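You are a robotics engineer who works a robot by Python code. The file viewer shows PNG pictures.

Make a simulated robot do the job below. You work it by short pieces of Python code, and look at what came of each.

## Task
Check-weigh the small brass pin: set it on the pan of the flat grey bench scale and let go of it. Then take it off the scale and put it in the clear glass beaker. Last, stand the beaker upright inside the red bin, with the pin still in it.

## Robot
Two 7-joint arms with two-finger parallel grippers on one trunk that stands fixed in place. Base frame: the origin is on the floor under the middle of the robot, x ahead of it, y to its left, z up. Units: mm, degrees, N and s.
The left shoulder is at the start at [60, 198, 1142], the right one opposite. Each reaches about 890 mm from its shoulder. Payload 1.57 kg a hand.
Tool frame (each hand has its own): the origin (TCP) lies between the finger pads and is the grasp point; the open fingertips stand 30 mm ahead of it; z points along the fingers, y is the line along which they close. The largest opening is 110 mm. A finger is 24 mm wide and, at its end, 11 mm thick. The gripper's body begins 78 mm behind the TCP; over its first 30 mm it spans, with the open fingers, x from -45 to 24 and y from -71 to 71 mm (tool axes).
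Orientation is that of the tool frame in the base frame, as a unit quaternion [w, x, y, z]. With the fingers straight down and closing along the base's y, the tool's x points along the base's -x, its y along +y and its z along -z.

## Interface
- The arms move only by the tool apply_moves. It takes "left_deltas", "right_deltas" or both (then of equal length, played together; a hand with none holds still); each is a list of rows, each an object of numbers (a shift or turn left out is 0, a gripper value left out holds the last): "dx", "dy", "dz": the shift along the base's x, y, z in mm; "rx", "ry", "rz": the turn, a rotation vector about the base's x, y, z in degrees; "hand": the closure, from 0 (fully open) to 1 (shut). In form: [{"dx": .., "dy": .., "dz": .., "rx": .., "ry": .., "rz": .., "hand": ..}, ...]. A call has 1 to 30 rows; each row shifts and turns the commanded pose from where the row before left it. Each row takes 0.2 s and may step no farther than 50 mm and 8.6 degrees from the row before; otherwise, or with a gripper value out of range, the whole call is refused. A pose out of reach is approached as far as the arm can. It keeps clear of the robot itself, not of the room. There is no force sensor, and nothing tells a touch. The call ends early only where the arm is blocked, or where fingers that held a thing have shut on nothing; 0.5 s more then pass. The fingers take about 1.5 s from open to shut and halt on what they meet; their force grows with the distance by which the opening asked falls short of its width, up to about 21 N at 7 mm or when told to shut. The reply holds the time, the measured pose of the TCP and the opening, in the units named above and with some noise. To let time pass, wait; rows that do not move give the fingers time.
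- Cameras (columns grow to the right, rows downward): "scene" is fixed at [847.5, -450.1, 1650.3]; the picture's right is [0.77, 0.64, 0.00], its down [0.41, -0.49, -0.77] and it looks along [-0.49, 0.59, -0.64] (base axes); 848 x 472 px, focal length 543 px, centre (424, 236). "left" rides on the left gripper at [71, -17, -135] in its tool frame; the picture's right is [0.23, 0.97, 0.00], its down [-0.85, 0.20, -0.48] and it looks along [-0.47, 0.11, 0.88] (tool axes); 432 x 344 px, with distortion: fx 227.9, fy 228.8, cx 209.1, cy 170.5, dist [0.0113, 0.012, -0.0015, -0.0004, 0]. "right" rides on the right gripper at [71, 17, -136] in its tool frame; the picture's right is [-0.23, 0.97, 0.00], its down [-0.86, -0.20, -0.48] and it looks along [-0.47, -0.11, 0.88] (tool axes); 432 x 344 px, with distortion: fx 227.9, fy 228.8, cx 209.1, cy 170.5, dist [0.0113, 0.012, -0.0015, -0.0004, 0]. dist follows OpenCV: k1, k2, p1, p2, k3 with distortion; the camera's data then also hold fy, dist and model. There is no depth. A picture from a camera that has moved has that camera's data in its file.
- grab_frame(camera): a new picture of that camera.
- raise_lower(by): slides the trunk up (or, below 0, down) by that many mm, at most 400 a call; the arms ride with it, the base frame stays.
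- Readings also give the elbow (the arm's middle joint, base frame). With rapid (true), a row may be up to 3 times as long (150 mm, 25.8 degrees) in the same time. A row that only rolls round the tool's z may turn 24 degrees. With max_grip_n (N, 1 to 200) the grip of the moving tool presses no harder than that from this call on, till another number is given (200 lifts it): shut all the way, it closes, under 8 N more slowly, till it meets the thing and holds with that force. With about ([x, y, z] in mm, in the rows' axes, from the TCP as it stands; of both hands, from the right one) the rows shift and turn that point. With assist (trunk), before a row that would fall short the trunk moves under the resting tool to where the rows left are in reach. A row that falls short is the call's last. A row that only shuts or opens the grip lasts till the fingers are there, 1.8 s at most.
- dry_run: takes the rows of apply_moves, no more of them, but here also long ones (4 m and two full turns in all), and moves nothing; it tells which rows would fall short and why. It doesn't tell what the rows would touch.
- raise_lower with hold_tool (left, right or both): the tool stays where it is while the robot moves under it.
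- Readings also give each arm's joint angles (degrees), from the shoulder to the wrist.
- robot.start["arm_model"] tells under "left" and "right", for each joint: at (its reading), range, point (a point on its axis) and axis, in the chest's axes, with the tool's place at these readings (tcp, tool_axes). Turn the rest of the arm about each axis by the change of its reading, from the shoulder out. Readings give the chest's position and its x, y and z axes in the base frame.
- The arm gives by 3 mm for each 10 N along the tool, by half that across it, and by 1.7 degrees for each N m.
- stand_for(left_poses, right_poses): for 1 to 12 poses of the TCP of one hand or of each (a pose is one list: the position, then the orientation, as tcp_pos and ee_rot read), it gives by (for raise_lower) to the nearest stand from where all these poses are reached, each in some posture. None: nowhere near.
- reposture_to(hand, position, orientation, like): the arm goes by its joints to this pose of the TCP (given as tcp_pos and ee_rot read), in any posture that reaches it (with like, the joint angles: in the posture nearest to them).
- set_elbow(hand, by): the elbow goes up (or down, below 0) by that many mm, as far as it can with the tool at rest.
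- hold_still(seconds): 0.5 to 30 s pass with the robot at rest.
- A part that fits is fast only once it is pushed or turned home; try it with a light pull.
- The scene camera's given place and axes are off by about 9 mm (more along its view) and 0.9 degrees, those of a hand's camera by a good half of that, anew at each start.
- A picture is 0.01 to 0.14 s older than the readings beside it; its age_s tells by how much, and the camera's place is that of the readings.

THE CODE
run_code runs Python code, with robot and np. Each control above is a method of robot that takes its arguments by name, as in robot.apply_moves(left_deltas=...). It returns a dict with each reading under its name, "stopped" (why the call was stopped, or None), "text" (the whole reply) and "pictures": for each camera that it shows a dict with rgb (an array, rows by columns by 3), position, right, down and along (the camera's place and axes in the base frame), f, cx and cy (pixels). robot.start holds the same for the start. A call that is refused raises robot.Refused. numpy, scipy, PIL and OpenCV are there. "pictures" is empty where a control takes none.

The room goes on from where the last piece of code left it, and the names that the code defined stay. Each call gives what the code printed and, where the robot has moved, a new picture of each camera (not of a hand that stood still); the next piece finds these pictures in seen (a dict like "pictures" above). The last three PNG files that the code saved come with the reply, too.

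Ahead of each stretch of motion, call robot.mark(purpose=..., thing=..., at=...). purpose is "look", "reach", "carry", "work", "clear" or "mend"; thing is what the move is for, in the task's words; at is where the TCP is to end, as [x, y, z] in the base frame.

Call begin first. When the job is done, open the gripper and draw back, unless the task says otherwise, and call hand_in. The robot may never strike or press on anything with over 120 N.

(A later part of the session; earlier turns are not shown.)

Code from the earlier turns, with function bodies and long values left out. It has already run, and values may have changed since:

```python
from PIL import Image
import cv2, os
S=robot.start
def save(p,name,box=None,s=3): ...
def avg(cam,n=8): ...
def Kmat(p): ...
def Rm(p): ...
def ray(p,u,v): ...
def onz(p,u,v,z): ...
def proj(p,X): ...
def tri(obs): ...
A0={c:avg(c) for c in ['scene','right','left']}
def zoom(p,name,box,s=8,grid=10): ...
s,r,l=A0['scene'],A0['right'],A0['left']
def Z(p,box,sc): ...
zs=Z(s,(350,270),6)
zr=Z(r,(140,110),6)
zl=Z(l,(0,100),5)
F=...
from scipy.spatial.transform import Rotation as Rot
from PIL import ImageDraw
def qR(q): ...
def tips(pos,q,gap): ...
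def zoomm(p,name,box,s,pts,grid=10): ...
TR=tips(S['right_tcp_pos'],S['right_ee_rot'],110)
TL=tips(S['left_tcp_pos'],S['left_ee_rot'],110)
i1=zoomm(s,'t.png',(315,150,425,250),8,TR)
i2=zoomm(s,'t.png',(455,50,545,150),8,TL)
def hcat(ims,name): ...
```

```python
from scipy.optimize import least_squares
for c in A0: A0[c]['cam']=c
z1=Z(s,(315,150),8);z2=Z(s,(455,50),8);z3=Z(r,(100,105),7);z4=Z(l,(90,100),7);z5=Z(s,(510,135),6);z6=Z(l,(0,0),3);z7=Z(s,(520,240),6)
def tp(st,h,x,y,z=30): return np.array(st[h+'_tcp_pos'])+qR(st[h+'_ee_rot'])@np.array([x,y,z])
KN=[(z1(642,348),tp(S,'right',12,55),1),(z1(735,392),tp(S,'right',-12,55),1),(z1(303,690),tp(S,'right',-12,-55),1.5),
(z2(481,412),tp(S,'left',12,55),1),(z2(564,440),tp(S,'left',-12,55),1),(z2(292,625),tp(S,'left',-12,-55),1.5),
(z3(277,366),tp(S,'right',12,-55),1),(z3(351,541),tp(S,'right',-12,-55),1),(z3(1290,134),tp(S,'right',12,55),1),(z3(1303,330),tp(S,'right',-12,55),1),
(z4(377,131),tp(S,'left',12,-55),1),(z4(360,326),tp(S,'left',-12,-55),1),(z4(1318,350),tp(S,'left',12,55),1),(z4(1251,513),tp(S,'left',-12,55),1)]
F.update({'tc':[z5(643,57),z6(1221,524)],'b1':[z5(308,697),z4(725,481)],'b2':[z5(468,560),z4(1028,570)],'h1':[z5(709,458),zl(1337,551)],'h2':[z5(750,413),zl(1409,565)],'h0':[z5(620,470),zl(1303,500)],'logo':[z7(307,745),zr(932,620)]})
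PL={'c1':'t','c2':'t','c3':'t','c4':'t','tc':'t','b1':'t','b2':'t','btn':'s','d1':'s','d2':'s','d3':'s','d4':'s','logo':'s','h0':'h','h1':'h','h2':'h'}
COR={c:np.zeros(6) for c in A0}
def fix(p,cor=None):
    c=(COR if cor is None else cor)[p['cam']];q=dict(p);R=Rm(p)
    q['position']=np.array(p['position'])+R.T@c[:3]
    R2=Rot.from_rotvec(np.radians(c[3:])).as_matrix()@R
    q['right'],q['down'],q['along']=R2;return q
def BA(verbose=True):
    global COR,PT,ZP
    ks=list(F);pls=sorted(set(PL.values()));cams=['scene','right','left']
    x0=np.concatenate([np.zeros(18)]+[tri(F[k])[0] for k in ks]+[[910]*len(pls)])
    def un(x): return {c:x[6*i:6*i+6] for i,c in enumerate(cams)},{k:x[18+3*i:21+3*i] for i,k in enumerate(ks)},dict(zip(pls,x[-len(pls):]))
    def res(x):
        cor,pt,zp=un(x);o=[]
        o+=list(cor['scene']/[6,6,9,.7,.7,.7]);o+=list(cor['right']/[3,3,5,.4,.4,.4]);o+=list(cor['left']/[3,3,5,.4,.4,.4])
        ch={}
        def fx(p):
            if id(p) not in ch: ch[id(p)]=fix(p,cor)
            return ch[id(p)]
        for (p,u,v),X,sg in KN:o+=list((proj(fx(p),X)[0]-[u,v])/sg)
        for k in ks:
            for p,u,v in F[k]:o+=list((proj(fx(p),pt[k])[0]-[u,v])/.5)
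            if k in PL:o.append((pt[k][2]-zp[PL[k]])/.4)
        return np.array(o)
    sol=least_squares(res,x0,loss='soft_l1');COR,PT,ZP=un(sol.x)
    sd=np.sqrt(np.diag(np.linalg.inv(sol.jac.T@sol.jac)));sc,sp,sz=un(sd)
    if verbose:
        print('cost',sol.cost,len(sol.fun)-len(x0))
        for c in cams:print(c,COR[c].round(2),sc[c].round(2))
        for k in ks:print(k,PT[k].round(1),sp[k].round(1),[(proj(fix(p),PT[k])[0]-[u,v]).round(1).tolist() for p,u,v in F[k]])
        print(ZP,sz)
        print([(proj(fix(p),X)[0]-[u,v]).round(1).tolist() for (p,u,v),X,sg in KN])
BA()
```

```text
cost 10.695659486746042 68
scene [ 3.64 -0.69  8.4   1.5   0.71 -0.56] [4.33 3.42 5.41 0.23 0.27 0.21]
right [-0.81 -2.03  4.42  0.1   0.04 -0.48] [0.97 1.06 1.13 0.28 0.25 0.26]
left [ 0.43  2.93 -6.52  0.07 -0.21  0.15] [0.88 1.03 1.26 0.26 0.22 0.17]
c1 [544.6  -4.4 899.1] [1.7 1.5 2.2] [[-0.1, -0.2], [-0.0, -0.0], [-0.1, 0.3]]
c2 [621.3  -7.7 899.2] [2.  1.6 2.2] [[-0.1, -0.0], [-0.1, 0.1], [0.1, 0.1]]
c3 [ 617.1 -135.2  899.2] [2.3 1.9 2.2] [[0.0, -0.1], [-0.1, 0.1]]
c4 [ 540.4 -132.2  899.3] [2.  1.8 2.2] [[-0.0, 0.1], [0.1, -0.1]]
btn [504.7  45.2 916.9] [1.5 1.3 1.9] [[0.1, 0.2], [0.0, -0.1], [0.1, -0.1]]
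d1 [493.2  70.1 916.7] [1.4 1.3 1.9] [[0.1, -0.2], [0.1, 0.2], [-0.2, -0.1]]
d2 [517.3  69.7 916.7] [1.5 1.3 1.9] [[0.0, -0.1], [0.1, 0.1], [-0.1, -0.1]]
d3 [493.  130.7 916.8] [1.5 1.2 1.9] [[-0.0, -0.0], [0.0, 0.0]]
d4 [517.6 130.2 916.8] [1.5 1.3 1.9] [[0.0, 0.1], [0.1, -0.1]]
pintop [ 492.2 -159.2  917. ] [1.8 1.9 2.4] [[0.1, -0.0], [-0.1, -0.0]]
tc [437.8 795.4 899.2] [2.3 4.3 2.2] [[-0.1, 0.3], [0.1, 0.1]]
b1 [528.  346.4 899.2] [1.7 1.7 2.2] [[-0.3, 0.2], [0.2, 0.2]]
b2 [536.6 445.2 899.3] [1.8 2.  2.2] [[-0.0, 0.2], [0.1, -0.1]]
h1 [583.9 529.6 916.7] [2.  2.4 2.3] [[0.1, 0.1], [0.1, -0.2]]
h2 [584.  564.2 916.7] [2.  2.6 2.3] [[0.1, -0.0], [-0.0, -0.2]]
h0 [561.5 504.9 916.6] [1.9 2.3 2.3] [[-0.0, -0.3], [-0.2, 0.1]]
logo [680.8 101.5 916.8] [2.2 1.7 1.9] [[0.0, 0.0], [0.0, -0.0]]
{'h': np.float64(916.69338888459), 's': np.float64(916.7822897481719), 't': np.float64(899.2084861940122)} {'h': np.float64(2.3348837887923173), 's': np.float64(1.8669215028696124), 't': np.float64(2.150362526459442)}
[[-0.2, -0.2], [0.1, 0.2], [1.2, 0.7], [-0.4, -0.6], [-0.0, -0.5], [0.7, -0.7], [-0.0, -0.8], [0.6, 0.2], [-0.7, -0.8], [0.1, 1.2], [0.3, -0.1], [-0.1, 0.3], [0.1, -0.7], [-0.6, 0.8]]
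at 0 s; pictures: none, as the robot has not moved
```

```python
fs,fr,fl=fix(s),fix(r),fix(l)
rim=[z5(*a) for a in [(143,343),(160,311),(200,292),(240,289),(290,297),(330,321),(351,360),(165,380),(205,402),(250,410)]]+[z4(*a) for a in [(781,470),(795,415),(840,369),(930,348),(1010,373),(1055,420),(1066,470),(1052,530),(1010,578),(795,535)]]
def rr(x): return [np.linalg.norm(onz(fix(p),u,v,x[2])[:2]-x[:2])-x[3] for p,u,v in rim]
so=least_squares(rr,[480,390,990,33]);print('beaker rim',so.x,so.fun.round(1));BK=so.x
print('spout',tri([(fs,*z5(341,401)[1:]),(fl,*z4(872,616)[1:])]))
def circ(c,rad,z,n=36): a=np.linspace(0,2*np.pi,n,endpoint=False);return np.c_[c[0]+rad*np.cos(a),c[1]+rad*np.sin(a),np.full(n,z)]
pts=np.r_[circ(BK,BK[3],BK[2]),circ(BK,BK[3],899.3)]
hcat([zoomm(fs,'t.png',(520,175,580,255),10,pts),zoomm(fl,'t.png',(185,120,255,200),10,pts)],'a.png')
zoom(r,'b.png',(370,160,432,215),14)
for z in (960,970,980):
    print(z,[onz(fs,*z7(*a)[1:],z).round(0).tolist() for a in [(320,245),(455,95),(545,85),(955,280),(975,345),(865,520),(780,540),(335,315)]])
print('bottom',[onz(fs,*z7(*a)[1:],901).round(0).tolist() for a in [(375,452),(700,625),(760,622)]])
print('scale',[onz(fs,*a[1:],917).round(0).tolist() for a in [zs(585,350),zs(855,92),zs(930,85),z7(465,560),z7(487,630),z7(240,960),z7(140,962),zs(590,420)]])
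```

```text
beaker rim [466.48695987 387.43566178 993.060969    34.37268066] [-0.3 -0.9 -0.3 -0.1  0.9 -0.1 -0.1 -0.2  0.1 -0.4 -0.3  0.8  1.1  0.2
 -0.1  0.1 -0.4 -0.1  0.3 -0.4]
spout (array([505.3, 383.9, 992.4]), [1.2, 1.2])
960 [[608.0, 228.0, 960.0], [609.0, 311.0, 960.0], [628.0, 333.0, 960.0], [756.0, 330.0, 960.0], [769.0, 309.0, 960.0], [770.0, 228.0, 960.0], [755.0, 207.0, 960.0], [625.0, 206.0, 960.0]]
970 [[612.0, 218.0, 970.0], [613.0, 300.0, 970.0], [632.0, 322.0, 970.0], [757.0, 319.0, 970.0], [770.0, 298.0, 970.0], [771.0, 218.0, 970.0], [757.0, 198.0, 970.0], [628.0, 197.0, 970.0]]
980 [[615.0, 209.0, 980.0], [616.0, 289.0, 980.0], [635.0, 310.0, 980.0], [758.0, 308.0, 980.0], [772.0, 287.0, 980.0], [772.0, 208.0, 980.0], [758.0, 188.0, 980.0], [632.0, 187.0, 980.0]]
bottom [[642.0, 220.0, 901.0], [743.0, 220.0, 901.0], [755.0, 231.0, 901.0]]
scale [[482.0, 34.0, 917.0], [484.0, 166.0, 917.0], [500.0, 183.0, 917.0], [685.0, 185.0, 917.0], [700.0, 167.0, 917.0], [699.0, 33.0, 917.0], [680.0, 16.0, 917.0], [499.0, 15.0, 917.0]]
at 0 s; pictures: t.png, a.png, b.png
```

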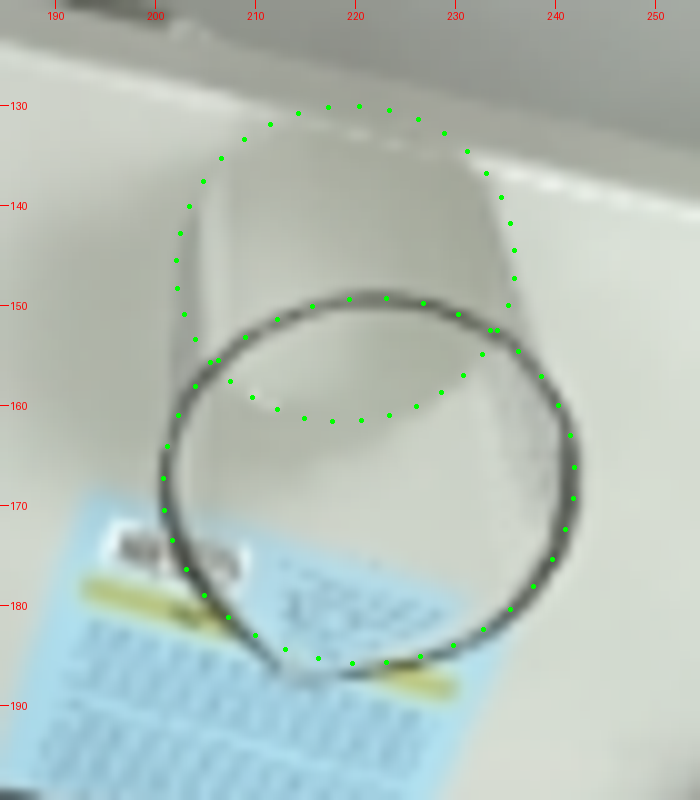

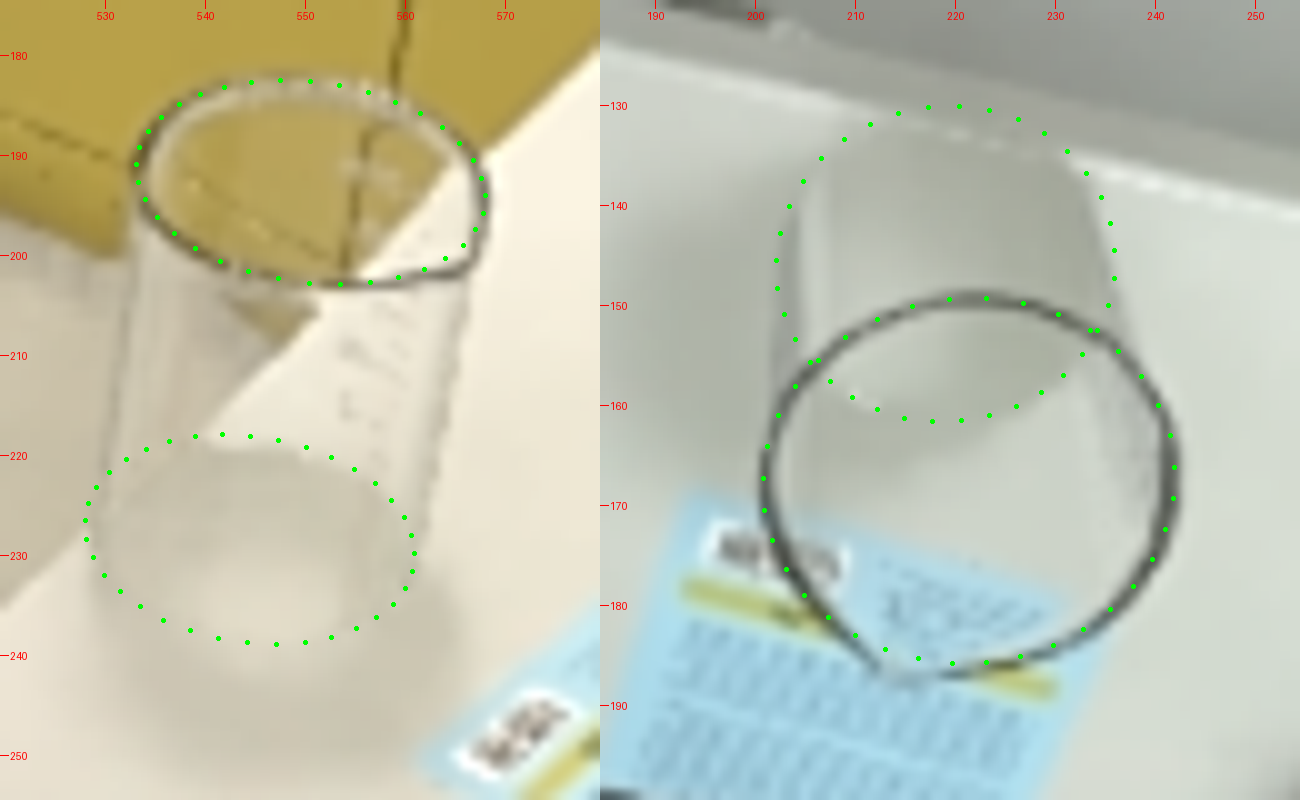

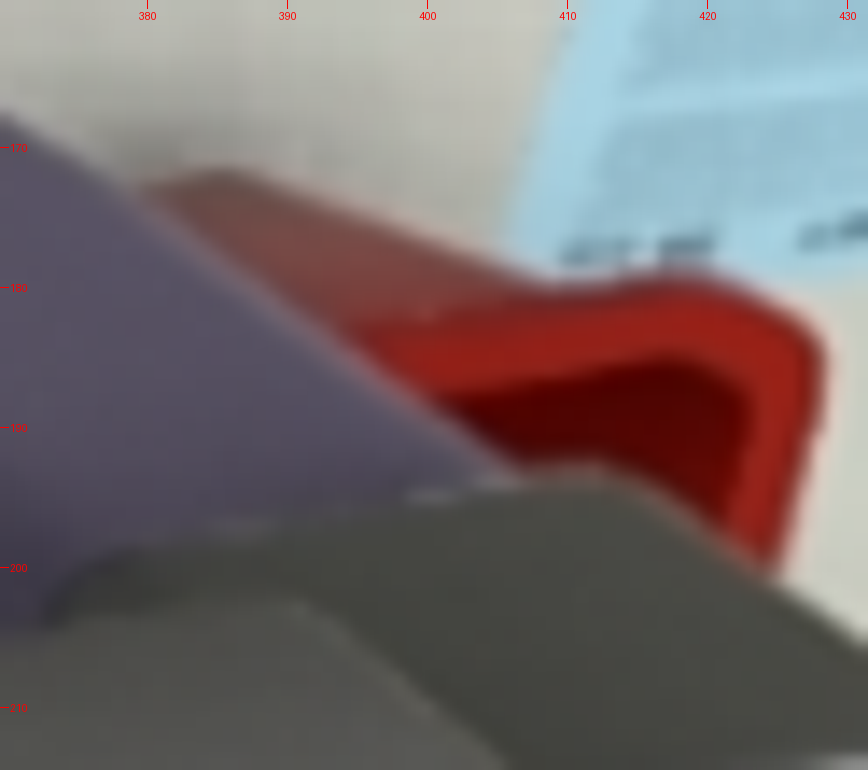

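```python
z8=Z(r,(370,160),14)
inner=[z7(*a) for a in [(348,262),(360,235),(410,175),(465,113),(500,100),(535,106),(700,175),(850,242),(930,282),(948,315),(900,398),(840,485),(795,506),(750,497),(600,422),(450,343),(370,300)]]+[z8(*a) for a in [(450,398),(550,380),(660,356),(715,366),(752,405),(745,460),(728,515)]]
def sdf(P,x):
    c,sn=np.cos(np.radians(x[5])),np.sin(np.radians(x[5]));d=P[:2]-x[:2];q=np.abs([c*d[0]+sn*d[1],-sn*d[0]+c*d[1]])-[x[3]-x[6],x[4]-x[6]]
    return np.linalg.norm(np.maximum(q,0))+min(max(q),0)-x[6]
so=least_squares(lambda x:[sdf(onz(fix(p),u,v,x[2]),x) for p,u,v in inner],[690,260,970,70,50,0,15]);print(so.x.round(1),so.fun.round(1));BIN=so.x
print('edge',[onz(fr,*zr(*a)[1:],899.3).round(0) for a in [(0,163),(630,12)]])
def rows(d,rv=(0,0,0)): return dict(dx=float(d[0]),dy=float(d[1]),dz=float(d[2]),rx=float(rv[0]),ry=float(rv[1]),rz=float(rv[2]))
W=np.array([S['right_tcp_pos'],[492,-159,1000],[492,-159,932],[492,-159,990],[590,100,990],[590,100,950],[590,100,1060],[466,387,1060],[466,387,950]])
print(robot.dry_run(right_deltas=[rows(d) for d in np.diff(W,axis=0)])['text'])
W=np.array([S['left_tcp_pos'],[466,387,1060],[466,387,980],[466,387,1080],[690,260,1080],[690,260,985]])
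print(robot.dry_run(left_deltas=[rows(d) for d in np.diff(W,axis=0)])['text'])
```

```text
[690.7 259.2 970.9  71.4  53.1   1.   17.4] [-0.5  0.7  0.6 -0.2 -0.7 -1.1  0.8  1.   1.3  0.8  0.  -1.2 -0.1  1.3
  1.  -0.7 -1.4 -0.2 -0.4  0.5  0.4 -0.  -0.7 -1.2]
edge [array([ 437., -173.,  899.]), array([437.,  31., 899.])]
right hand would fall short: row 6, 7, 8 (row 6: joint 6 at its end (1 is at the shoulder); short by 12.0 mm and 1.0 degrees; no clear posture reaches the last pose from here; with assist the robot looks for a place from which the rows are in reach)
left hand would fall short: row 4, 5 (row 4: joint 6 at its end (1 is at the shoulder); short by 70.0 mm and 0.0 degrees; another posture of the arm reaches the last pose; with assist the robot looks for a place from which the rows are in reach)
at 0 s; pictures: scene
```

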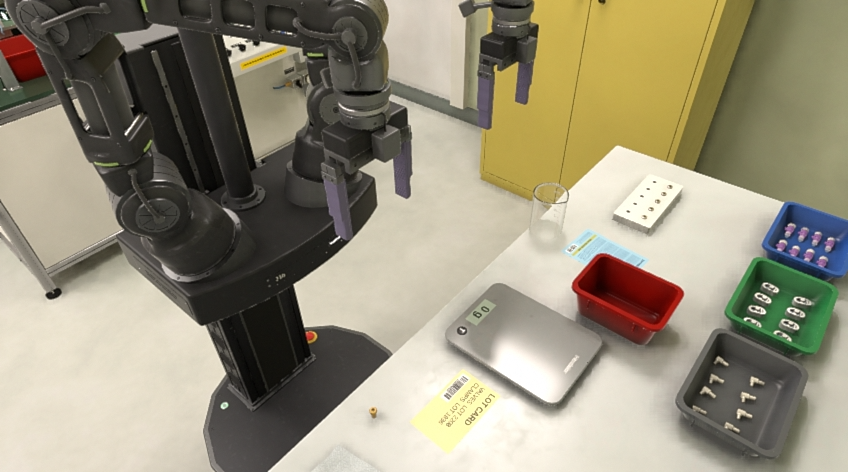

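```python
from scipy.interpolate import CubicSpline, PchipInterpolator
RD=np.diag([-1.,1,-1])
CMD={h:dict(p=np.array(S[h+'_tcp_pos'],float),R=qR(S[h+'_ee_rot']),g=110.) for h in('left','right')}
def plan(h,way,R1=None,gap=None,step=36,n=None,blend=25,gwin=(0,1),rwin=(0,1)):
    c=CMD[h];W=np.array([c['p']]+[np.array(w,float) for w in way])
    pts=[W[0]]
    for i in range(1,len(W)-1):
        a,b=W[i-1]-W[i],W[i+1]-W[i];la,lb=np.linalg.norm(a),np.linalg.norm(b)
        A=W[i]+a/la*min(blend,la/2);B=W[i]+b/lb*min(blend,lb/2)
        for t in np.linspace(0,1,12):pts.append((1-t)**2*A+2*t*(1-t)*W[i]+t*t*B)
    pts.append(W[-1]);pts=np.array(pts)
    L=np.r_[0,np.cumsum(np.linalg.norm(np.diff(pts,axis=0),axis=1)+1e-9)]
    rv=np.zeros(3) if R1 is None else Rot.from_matrix(R1@c['R'].T).as_rotvec(degrees=True)
    if n is None:n=int(max(2,np.ceil(L[-1]*1.5/step),np.ceil(np.linalg.norm(rv)*1.5/7/(rwin[1]-rwin[0]))))
    t=np.linspace(0,1,n+1);u=3*t**2-2*t**3
    P=np.array([np.interp(u*L[-1],L,pts[:,k]) for k in range(3)]).T
    ur=np.clip((u-rwin[0])/(rwin[1]-rwin[0]),0,1);ug=np.clip((t-gwin[0])/(gwin[1]-gwin[0]),0,1)
    out=[]
    for i in range(n):
        rw=rows(P[i+1]-P[i],rv*(ur[i+1]-ur[i]))
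        if gap is not None and ug[i+1]>0: rw['hand']=float(np.clip(1-(c['g']+(gap-c['g'])*ug[i+1])/110,0,1))
        out.append(rw)
    return out,dict(p=W[-1],R=c['R'] if R1 is None else R1,g=c['g'] if gap is None else gap)
def show(o,h):
    R=qR(o[h+'_ee_rot'])
    print('t',o['time_s'],'stopped',o['stopped'],'pos',o[h+'_tcp_pos'],'cmd',CMD[h]['p'].round(1),'roterr',Rot.from_matrix(R@CMD[h]['R'].T).as_rotvec(degrees=True).round(2),'gap',o[h+'_finger_gap'],'J',o[h+'_joint angles'],'chest',o['chest position'])
def go(h,way,kw={},**k):
    global LAST
    rw,new=plan(h,way,**k);o=robot.apply_moves(**{h+'_deltas':rw},**kw);CMD[h]=new;LAST=o;show(o,h)
    if o['stopped']:print(o['text'])
    return o
def shot(c,n=8):
    p=avg(c,n);p['cam']=c;return p
rw,_=plan('right',[[492,-159,1040],[492,-159,980]],R1=RD,gap=36,blend=80)
print(len(rw),robot.dry_run(right_deltas=rw)['text'])
robot.mark(purpose='reach',thing='small brass pin',at=[492,-159,934])
o1=go('right',[[492,-159,1040],[492,-159,980]],R1=RD,gap=36,blend=80,gwin=(0,.8))
r1=shot('right');s1=shot('scene')
T1=tips(o1['right_tcp_pos'],o1['right_ee_rot'],o1['right_finger_gap'])
pp=np.r_[T1,[PT['pintop']],[[*PT['pintop'][:2],899.2]]]
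zoomm(fix(r1),'a.png',(150,100,270,190),10,pp);zoomm(fix(s1),'b.png',(330,350,420,430),10,pp);zoom(r1,'c.png',(0,0,432,260),4,20)
```

```text
12 every row is in reach
t 3.5 stopped None pos [490.7, -159.7, 981.5] cmd [ 492. -159.  980.] roterr [-0.11  0.23  0.11] gap 36.2 J [-41.9, 31.0, -40.7, 107.4, -0.5, 50.1, 5.5] chest [1.1, 0.1, 1141.8]
at 4 s; pictures: scene, right, a.png, b.png, c.png
```

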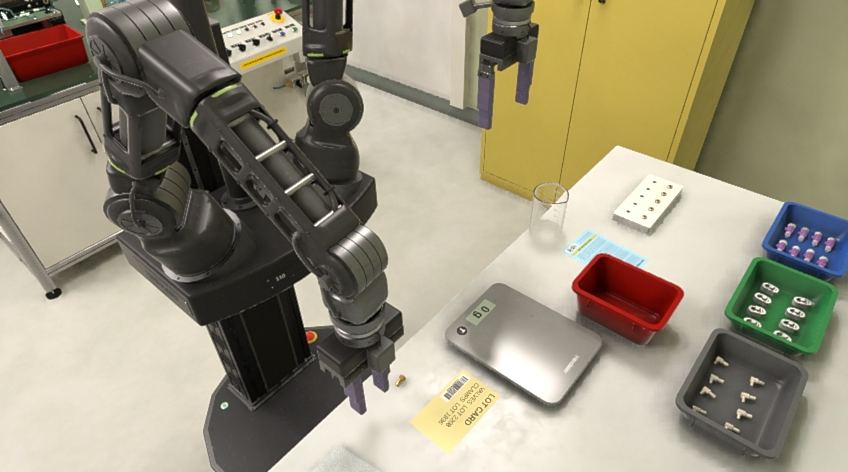

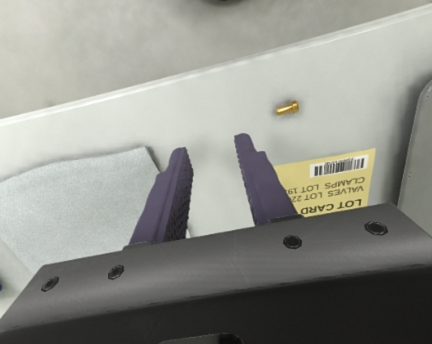

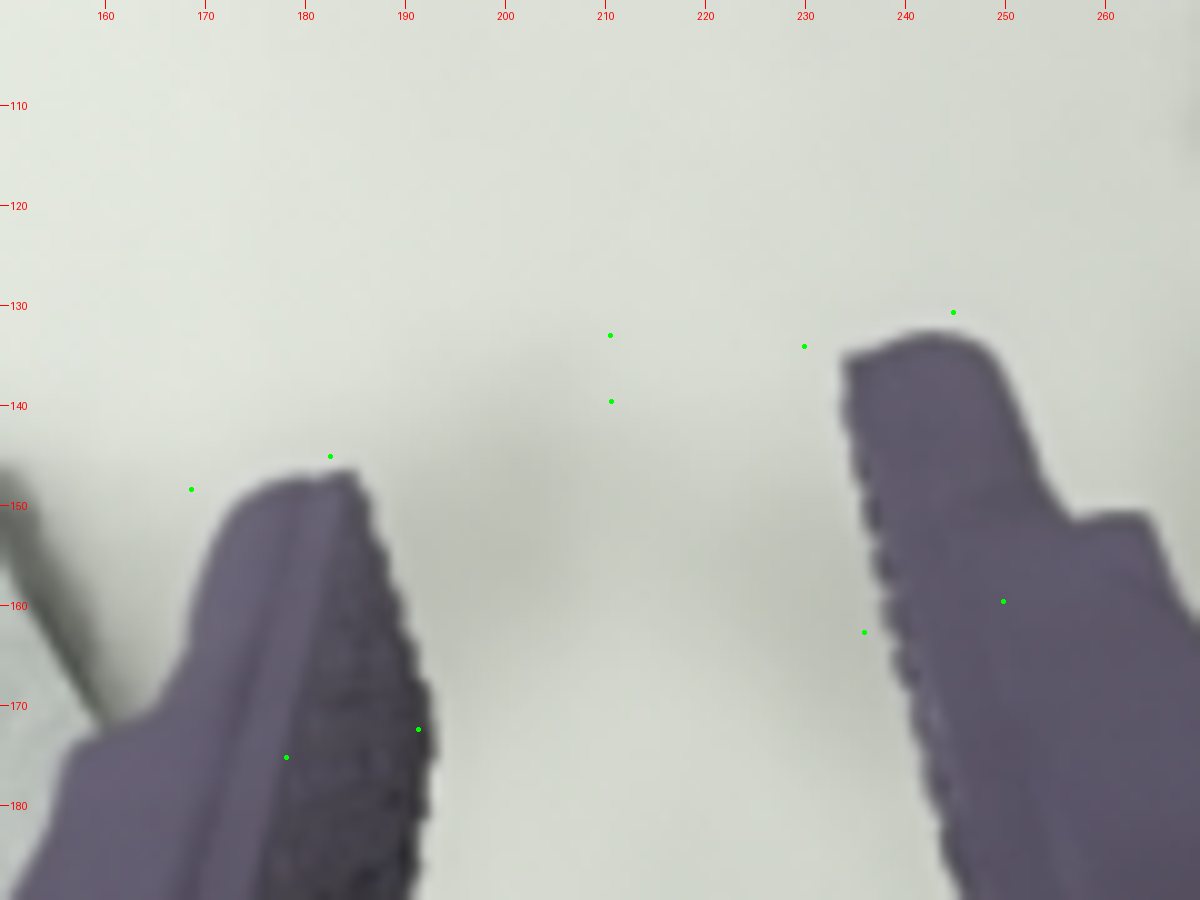

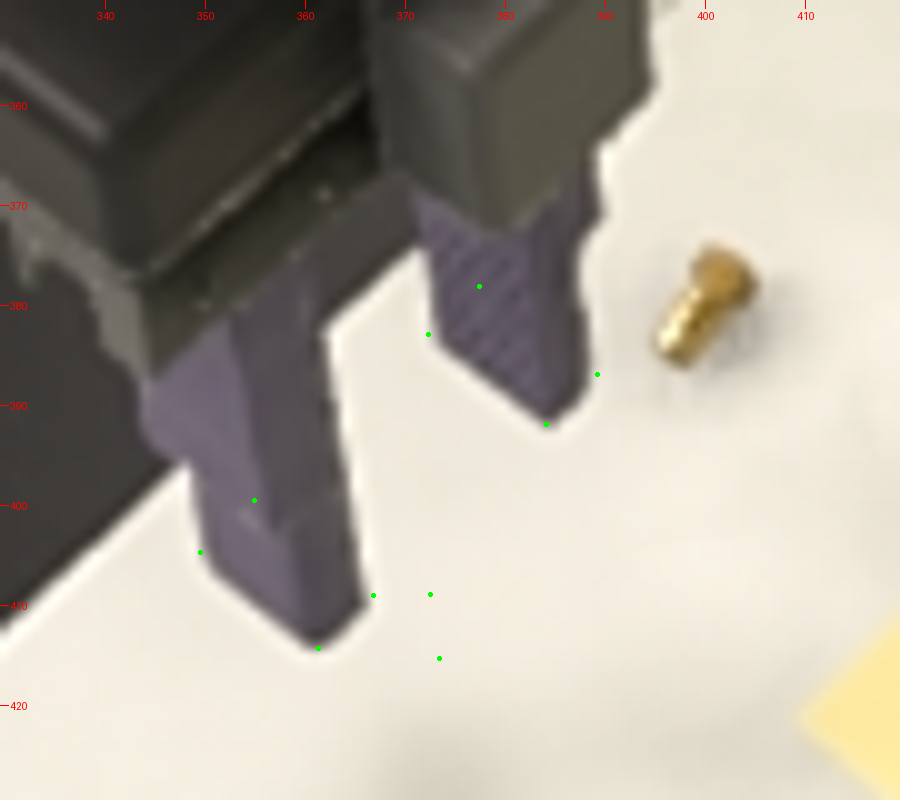

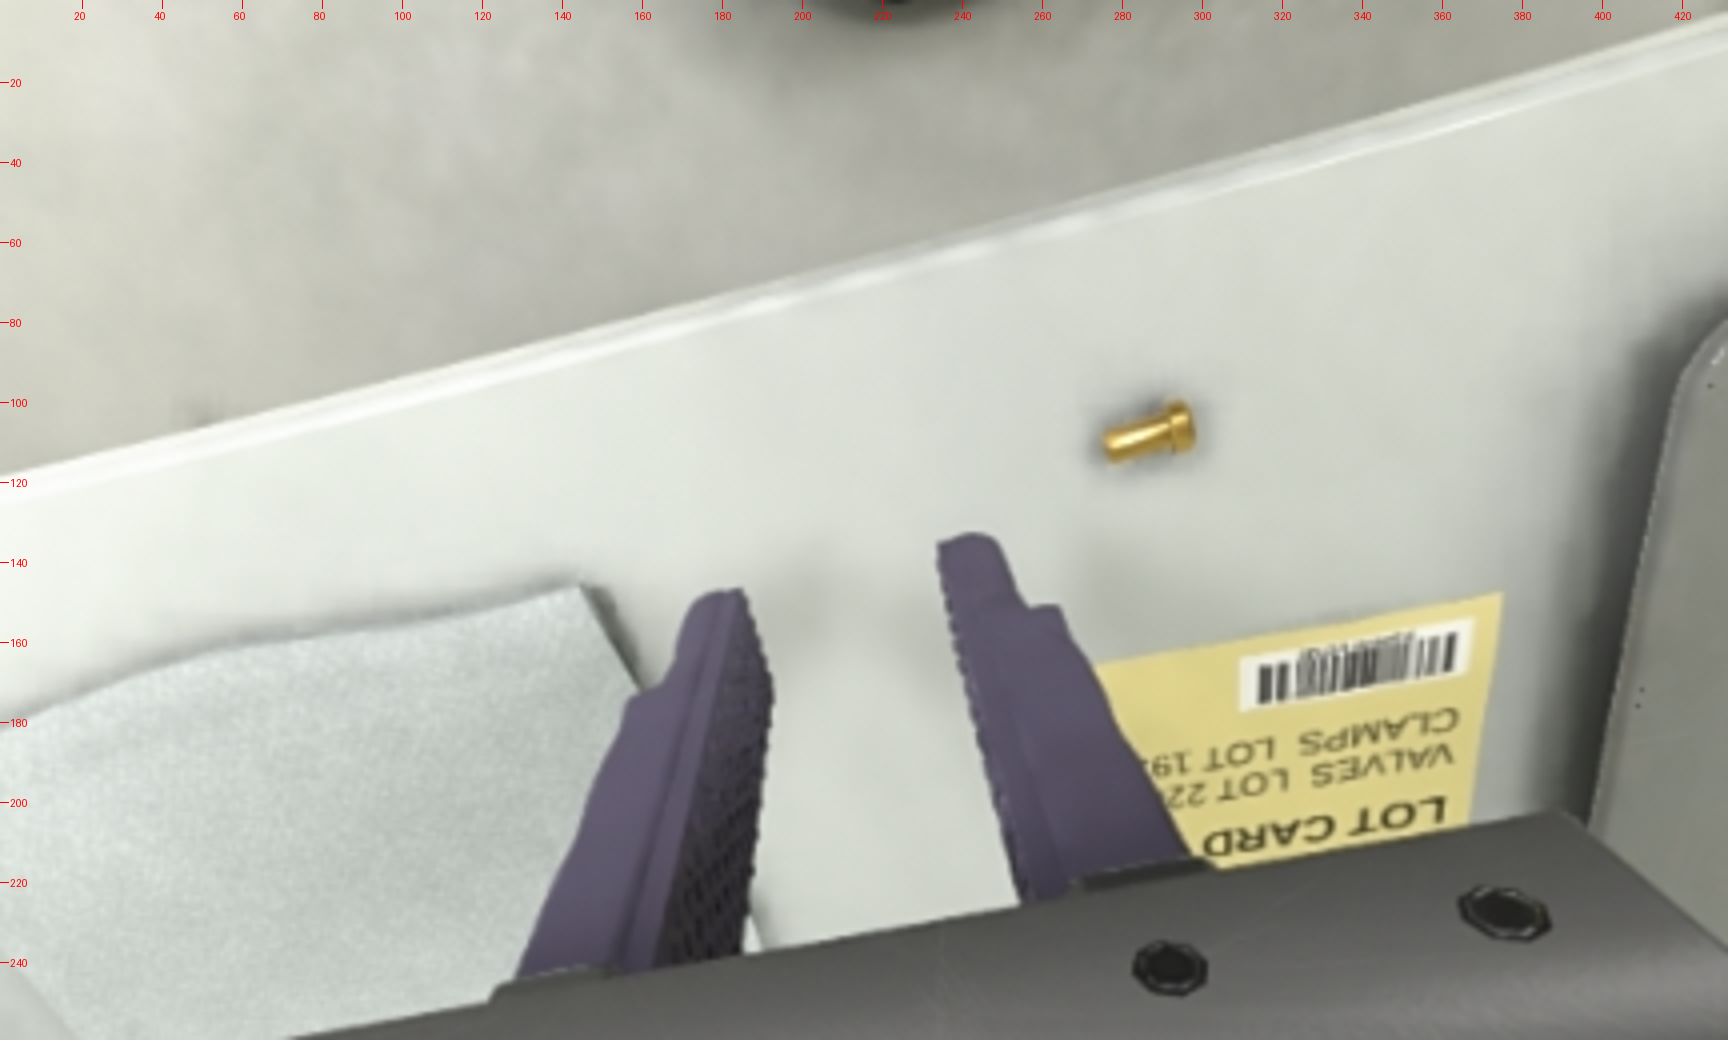

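```python
def brass(p,box):
    a=np.asarray(p['rgb']).astype(float)[box[1]:box[3],box[0]:box[2]];w=np.clip((a[...,0]-a[...,2])/(a[...,0]+a[...,2]+1)-.12,0,.1)
    yy,xx=np.mgrid[box[1]:box[3],box[0]:box[2]];return np.array([(w*xx).sum()/w.sum(),(w*yy).sum()/w.sum()]).round(2)
r2=shot('right');s2=shot('scene')
print(list(o1['pictures']))
for p in list(v for k,v in o1['pictures'].items() if k=='right')+[r1,seen['right'],r2]:print(brass(p,(260,85,320,130)),p['position'])
hcat([zoom(r2,'a.png',(266,90,306,125),20,5),zoom(s2,'a.png',(385,365,415,395),23,5)],'a.png')
zoom(r2,'b.png',(260,130,390,225),10)
d=np.abs(s2['rgb']-s['rgb']).sum(2);Image.fromarray(np.clip(d*2,0,255).astype(np.uint8)).save('c.png')
```

```text
[]
[287.87 108.11] [ 419.7 -142.8 1115.7]
[287.82 108.12] [ 419.7 -142.8 1115.7]
[287.86 108.12] [ 419.7 -142.8 1115.7]
at 4 s; pictures: a.png, b.png, c.png
```

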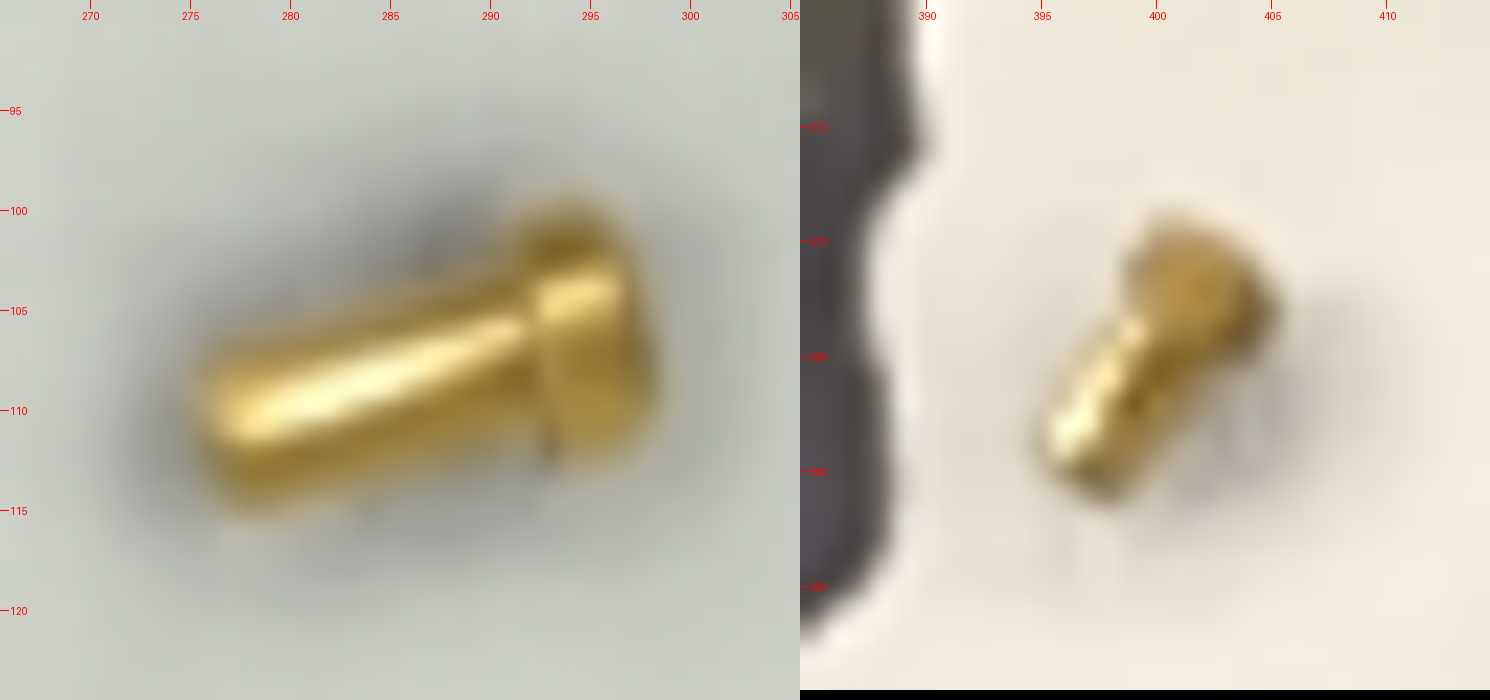

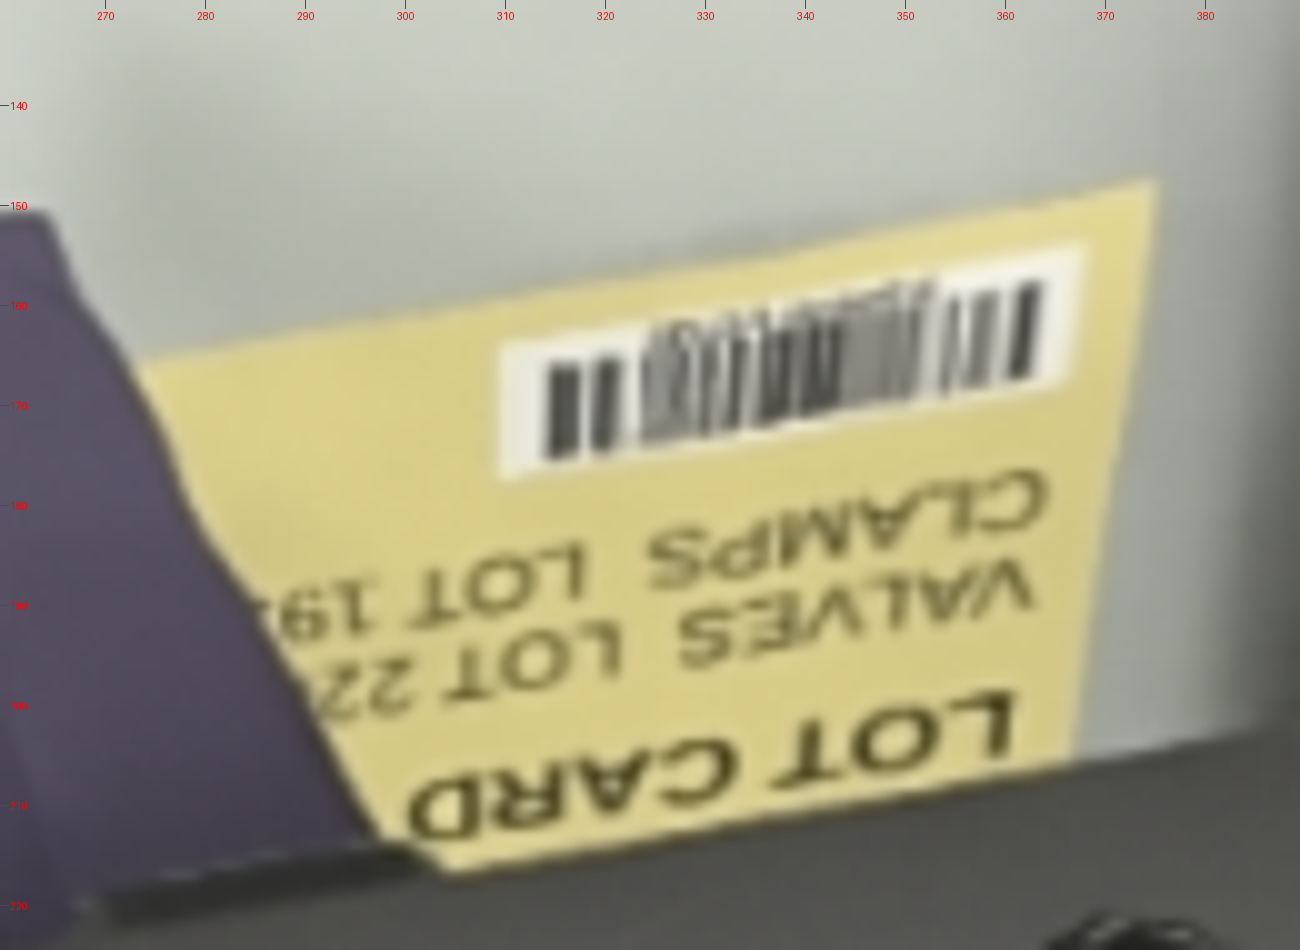

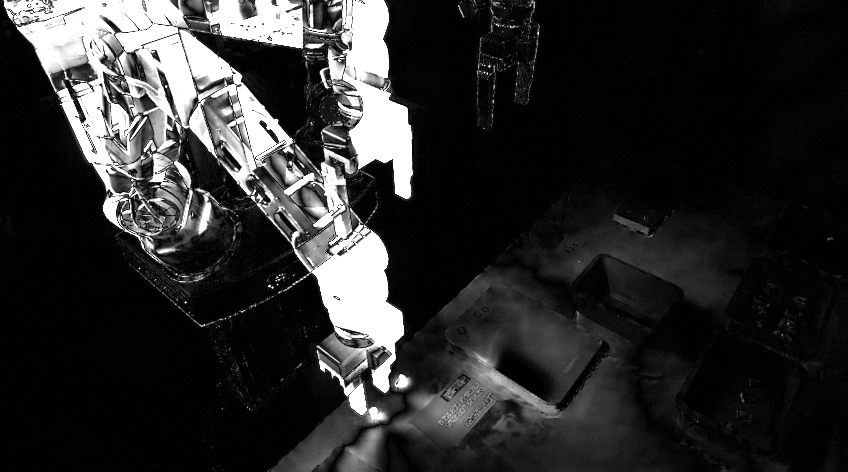

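```python
MT={'right':np.array([71,17,-135.6]),'left':np.array([71,-17,-135.4])}
def orth(M): U,_,V=np.linalg.svd(M);return U@V
MR={'right':orth(Rm(r)@qR(S['right_ee_rot'])+Rm(r2)@qR(o1['right_ee_rot'])),'left':orth(Rm(l)@qR(S['left_ee_rot']))}
print(MR)
def toolof(p):
    R=Rm(p).T@MR[p['cam']];return np.array(p['position'])-R@MT[p['cam']],R
def tq(p,x,y,z=30):
    t,R=toolof(p);return t+R@np.array([x,y,z])
def tb(p,st,x,y,z=30): return (tq(p,x,y,z)+tp(st,p['cam'],x,y,z))/2
za=Z(r2,(150,100),10);zb=Z(s2,(330,350),10);zc=Z(r2,(260,130),10);zd=Z(r2,(266,90),20);ze=Z(s2,(385,365),23)
w=11.6
KN=[(z1(642,348),tb(r,S,w,55),1),(z1(735,392),tb(r,S,-w,55),1),(z1(303,690),tb(r,S,-w,-55),1.5),
(z2(481,412),tb(l,S,w,55),1),(z2(564,440),tb(l,S,-w,55),1),(z2(292,625),tb(l,S,-w,-55),1.5),
(z3(277,366),tq(r,w,-55),1),(z3(351,541),tq(r,-w,-55),1),(z3(1290,134),tq(r,w,55),1),(z3(1303,330),tq(r,-w,55),1),
(z4(377,131),tq(l,w,-55),1),(z4(360,326),tq(l,-w,-55),1),(z4(1318,350),tq(l,w,55),1),(z4(1251,513),tq(l,-w,55),1),
(za(355,468),tq(r2,w,-18.1),1),(za(841,354),tq(r2,w,18.1),1),(za(437,745),tq(r2,-w,-18.1),1.5),
(zb(547,428),tb(r2,o1,-w,18.1),.8),(zb(434,338),tb(r2,o1,w,18.1),.8),(zb(371,602),tb(r2,o1,-w,-18.1),.8)]
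F['c1']=F['c1'][:3]+[zc(1159,177)]
F['w1']=[zs(538,761),zr(402,385),zc(500,343)];F['w2']=[zs(580,795),zr(408,427),zc(498,481)];F['w3']=[zs(683,617),zr(562,360),zc(1088,240)];F['w4']=[zs(724,647),zr(568,402),zc(1074,381)]
F['pin_tip']=[zd(215,432),ze(1078-800,457)];F['pin_head']=[zd(585,335),ze(1203-800,288)]
for k in('w1','w2','w3','w4'):PL[k]='t'
BA()
zt=ZP['t']
a=onz(fix(r2),*zd(215,432)[1:],zt+4);b=onz(fix(r2),*zd(585,335)[1:],zt+6);print(a,b,np.degrees(np.arctan2(*(b-a)[1::-1])))
print('head dia',np.linalg.norm(onz(fix(r2),*zd(560,198)[1:],zt+6)-onz(fix(r2),*zd(605,465)[1:],zt+6)),'shank',np.linalg.norm(onz(fix(r2),*zd(350,308)[1:],zt+5)-onz(fix(r2),*zd(392,474)[1:],zt+5)))
print(toolof(r2))
```

```text
{'right': array([[-2.28412225e-01,  9.73564492e-01, -1.87896755e-04],
       [-8.54550289e-01, -2.00582242e-01, -4.79072613e-01],
       [-4.66445774e-01, -1.09265474e-01,  8.77775254e-01]]), 'left': array([[ 2.28060603e-01,  9.73646581e-01,  8.34471606e-04],
       [-8.54498509e-01,  2.00562818e-01, -4.79173094e-01],
       [-4.66712609e-01,  1.08567450e-01,  8.77720029e-01]])}
cost 19.00212191342468 100
scene [ 1.87  0.57 10.83  1.43  0.63 -0.55] [3.64 3.26 2.06 0.2  0.23 0.15]
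right [-3.75 -3.98  5.69  0.29 -0.25 -0.58] [0.63 0.55 0.81 0.13 0.15 0.2 ]
left [-0.62  3.65 -7.05 -0.04 -0.23  0.12] [0.77 0.94 1.21 0.22 0.18 0.14]
c1 [544.   -5.3 899.6] [0.8 0.9 1. ] [[-0.3, 0.1], [-0.2, 0.0], [-0.2, 0.3], [0.3, 0.0]]
c2 [620.5  -8.2 899.8] [1.  1.1 1.1] [[-0.1, -0.0], [-0.1, 0.1], [0.1, 0.0]]
c3 [ 616.1 -135.2  899.8] [0.9 0.9 1.1] [[0.0, -0.1], [-0.1, 0.1]]
c4 [ 539.7 -132.2  899.9] [0.9 0.9 1.1] [[-0.0, 0.1], [0.1, -0.1]]
btn [504.2  44.5 917.5] [0.9 0.9 1.1] [[-0.0, 0.3], [0.1, -0.0], [0.1, -0.1]]
d1 [492.7  69.3 917.3] [0.9 0.9 1.1] [[-0.1, -0.2], [0.2, 0.3], [-0.2, -0.1]]
d2 [516.7  68.9 917.4] [0.9 1.  1.1] [[-0.1, -0.1], [0.2, 0.2], [-0.1, -0.1]]
d3 [492.6 129.9 917.5] [1.  1.  1.1] [[-0.1, 0.0], [0.0, 0.1]]
d4 [517.2 129.4 917.5] [1.  1.1 1.1] [[-0.0, 0.1], [0.1, -0.1]]
pintop [ 491.5 -159.   917.2] [0.8 0.8 1.5] [[0.0, -0.0], [-0.1, -0.0]]
tc [437.6 794.4 899.8] [2.1 3.4 1.1] [[-0.1, 0.3], [0.1, 0.1]]
b1 [527.6 345.4 899.8] [1.5 1.4 1.1] [[-0.3, 0.2], [0.2, 0.2]]
b2 [536.1 444.1 899.9] [1.6 1.6 1.1] [[0.0, 0.2], [0.1, -0.1]]
h1 [583.3 528.3 917.5] [1.7 1.9 1.6] [[0.1, 0.1], [0.1, -0.2]]
h2 [583.5 563.  917.4] [1.8 2.1 1.6] [[0.1, -0.0], [-0.0, -0.2]]
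h0 [561.  503.7 917.3] [1.6 1.8 1.6] [[-0.0, -0.3], [-0.2, 0.1]]
logo [679.9 100.8 917.5] [1.1 1.4 1.1] [[0.1, 0.0], [-0.1, -0.1]]
w1 [547.2 -69.  899.7] [0.7 0.7 1.1] [[0.1, -0.7], [-0.4, 0.5], [-0.0, 0.0]]
w2 [563.4 -70.1 899.9] [0.8 0.8 1.1] [[0.8, -0.2], [-0.0, 0.1], [-0.3, -0.2]]
w3 [549.7 -11.5 899.7] [0.9 0.9 1.1] [[-0.6, 0.1], [0.2, -0.1], [0.1, 0.3]]
w4 [565.4 -11.9 900.1] [0.9 0.9 1.1] [[0.3, 0.4], [0.4, -0.6], [-0.2, -0.1]]
pin_tip [483.6 -98.  902.9] [0.6 0.7 1.5] [[0.1, 0.0], [-0.1, 0.1]]
pin_head [482.4 -82.5 905.3] [0.7 0.8 1.8] [[-0.2, -0.0], [0.3, -0.3]]
{'h': np.float64(917.4018072929892), 's': np.float64(917.4638554796276), 't': np.float64(899.8189332227449)} {'h': np.float64(1.5624577236731554), 's': np.float64(1.0553165761848429), 't': np.float64(1.0025895999514223)}
[[-0.3, 0.0], [-0.4, 0.3], [0.6, 0.8], [0.1, -0.9], [0.1, -0.9], [0.8, -1.1], [-0.0, -0.1], [0.2, 0.0], [-0.3, -0.4], [0.3, 0.5], [0.2, 0.3], [-0.1, -0.1], [0.0, -0.3], [-0.4, 0.4], [0.3, -0.2], [-0.8, 0.2], [0.4, -1.7], [-0.0, 0.1], [-0.2, 0.4], [0.2, -0.2]]
[483.29631428 -98.25980376 903.81893322] [482.28787178 -82.51641145 905.81893322] 93.66507218630281
head dia 12.248452855442865 shank 7.914514256466535
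(array([ 490.33778735, -159.76066409,  979.89846366]), array([[-1.00003279e+00, -1.66425369e-03, -2.89699801e-03],
       [-1.57541010e-03,  1.00007762e+00, -5.25064161e-04],
       [ 2.89392811e-03, -4.38484640e-04, -1.00002597e+00]]))
at 4 s; pictures: none, as the robot has not moved
```

```python
def RY(yaw,tilt=0): return Rot.from_euler('z',yaw,degrees=True).as_matrix()@Rot.from_euler('y',-tilt,degrees=True).as_matrix()@RD
k=dict(R1=RY(93.6),gap=32,blend=30,n=17)
way=[[483.5,-86,975],[483.5,-86,954]]
rw,_=plan('right',way,**k)
t=robot.dry_run(right_deltas=rw+[rows([0,0,-22]),rows([0,0,50]),rows([110,186,0],[0,0,-90]),rows([0,0,-32])])['text'];print(t)
if 'every row' in t:
    robot.mark(purpose='reach',thing='small brass pin',at=[482.5,-86.5,932])
    o3=go('right',way,**k)
    r3=shot('right');s3=shot('scene');print(toolof(r3)[0])
    pp=np.r_[[tq(r3,x,y) for x in(-w,w) for y in(-16,16)],[a],[b]]
    zoomm(fix(r3),'a.png',(160,110,260,190),12,pp);zoomm(fix(s3),'b.png',(360,320,450,400),10,pp)
```

```text
every row is in reach
t 7.2 stopped None pos [483.1, -84.7, 954.2] cmd [483.5 -86.  954. ] roterr [ 0.17 -0.16  0.05] gap 32.9 J [-30.5, 32.7, -16.9, 107.4, -13.9, 47.3, -67.9] chest [1.1, 0.1, 1142.3]
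[482.50856532 -86.02374726 955.01165226]
at 7 s; pictures: scene, right, a.png, b.png
```

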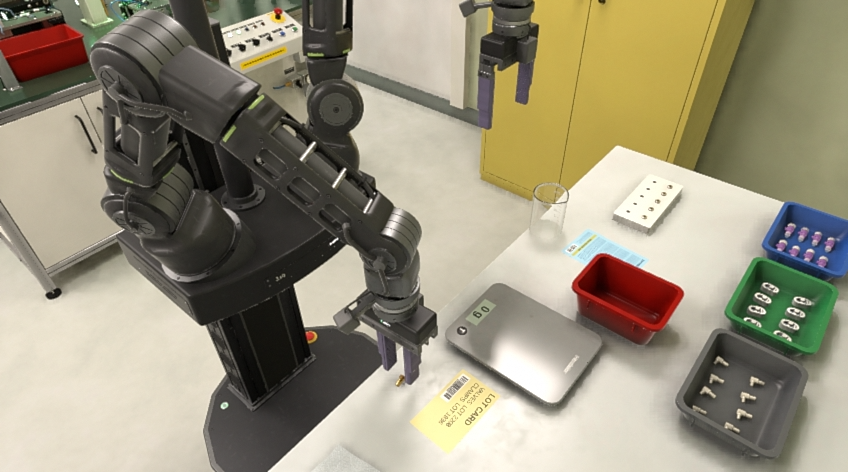

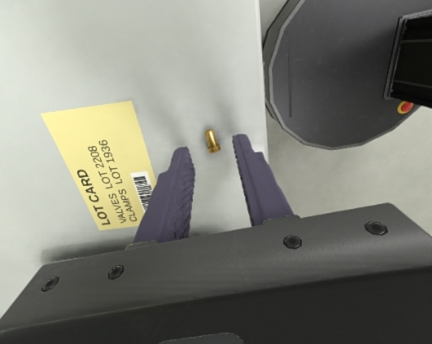

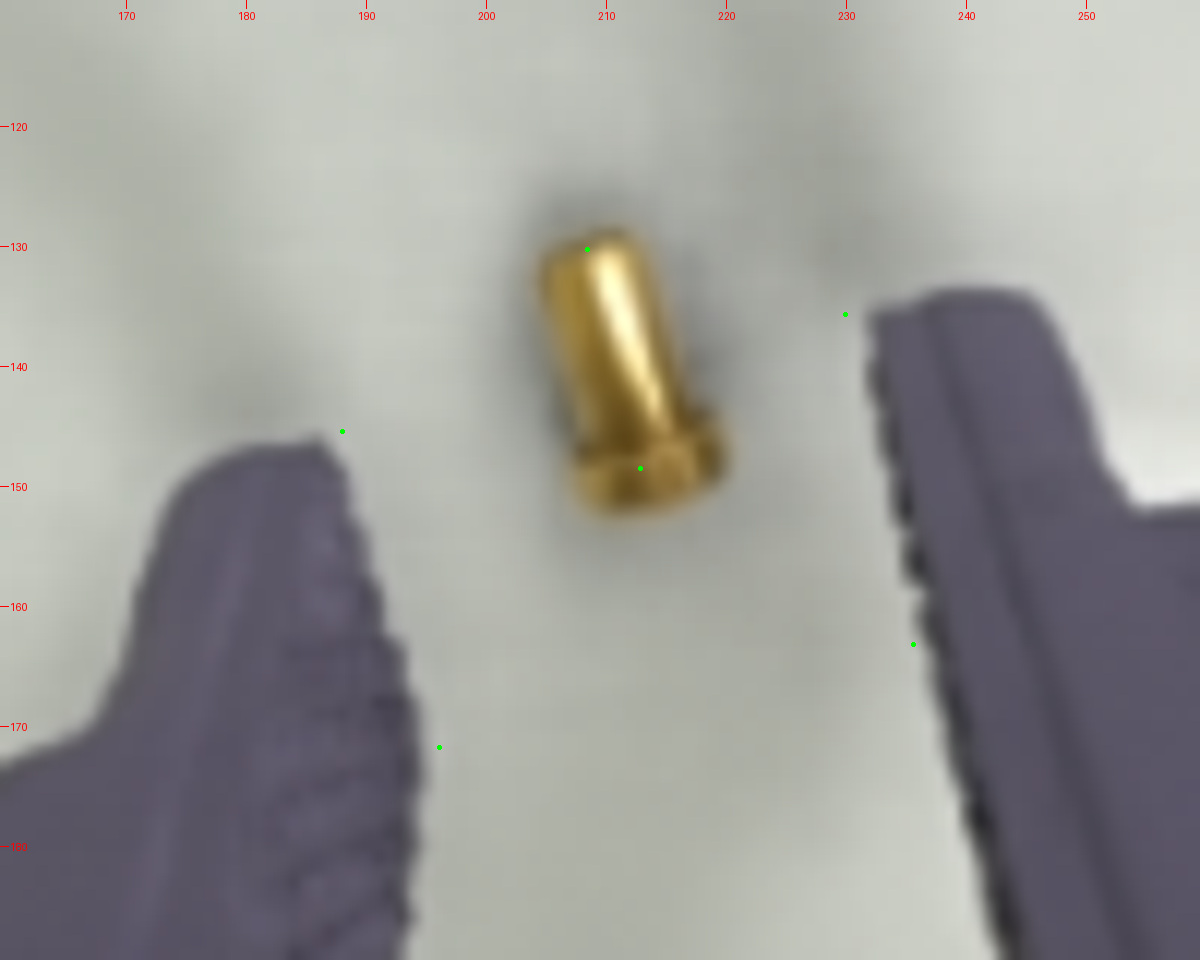

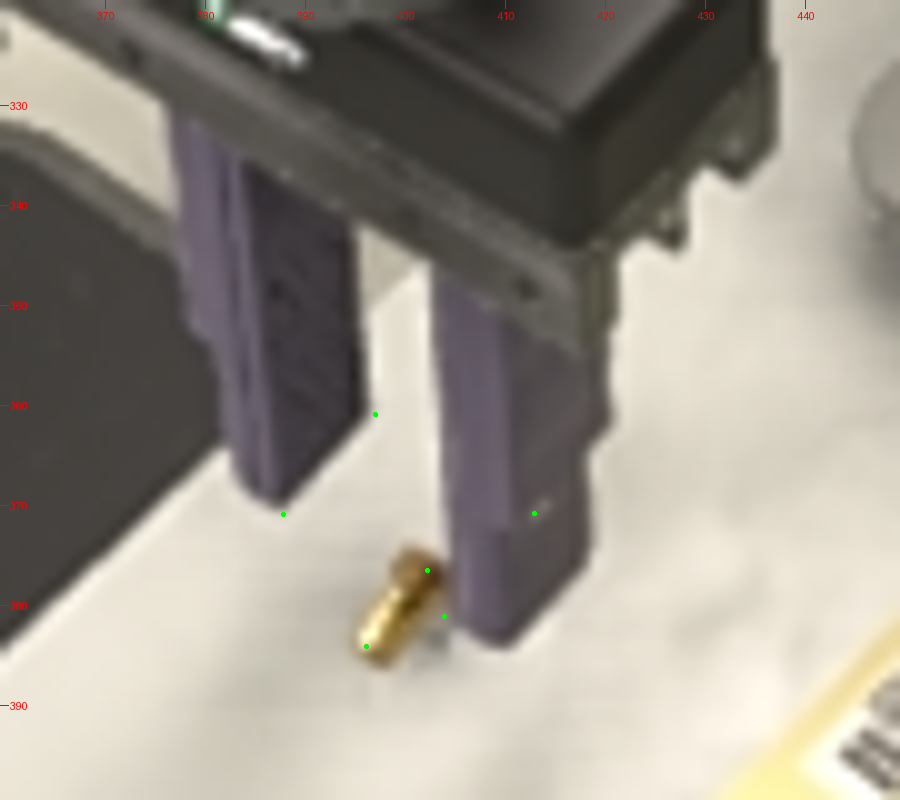

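```python
o=go('right',[[483.2,-85.8,931.8]],n=4)
def grip(h,gap,**kw):
    global LAST
    o=robot.apply_moves(**{h+'_deltas':[{'hand':float(1-gap/110)}]},**kw);CMD[h]['g']=gap;LAST=o;show(o,h);return o
o4=grip('right',0,max_grip_n=10)
r4=shot('right');s4=shot('scene');print(toolof(r4)[0])
zoom(r4,'a.png',(160,110,260,190),10);zoom(s4,'b.png',(360,330,450,410),10)
```

```text
t 8.2 stopped None pos [485.2, -86.0, 932.0] cmd [483.2 -85.8 931.8] roterr [ 0.17 -0.16 -0.11] gap 32.9 J [-29.3, 35.3, -16.7, 107.7, -13.9, 44.2, -67.9] chest [1.3, 0.2, 1142.3]
t 10.4 stopped None pos [485.2, -85.7, 931.9] cmd [483.2 -85.8 931.8] roterr [ 0.32  0.01 -0.11] gap 10.8 J [-29.2, 35.3, -16.6, 107.7, -13.8, 44.1, -68.0] chest [1.1, 0.3, 1142.3]
[482.82196566 -86.57622936 931.9704617 ]
at 10 s; pictures: scene, right, a.png, b.png
```

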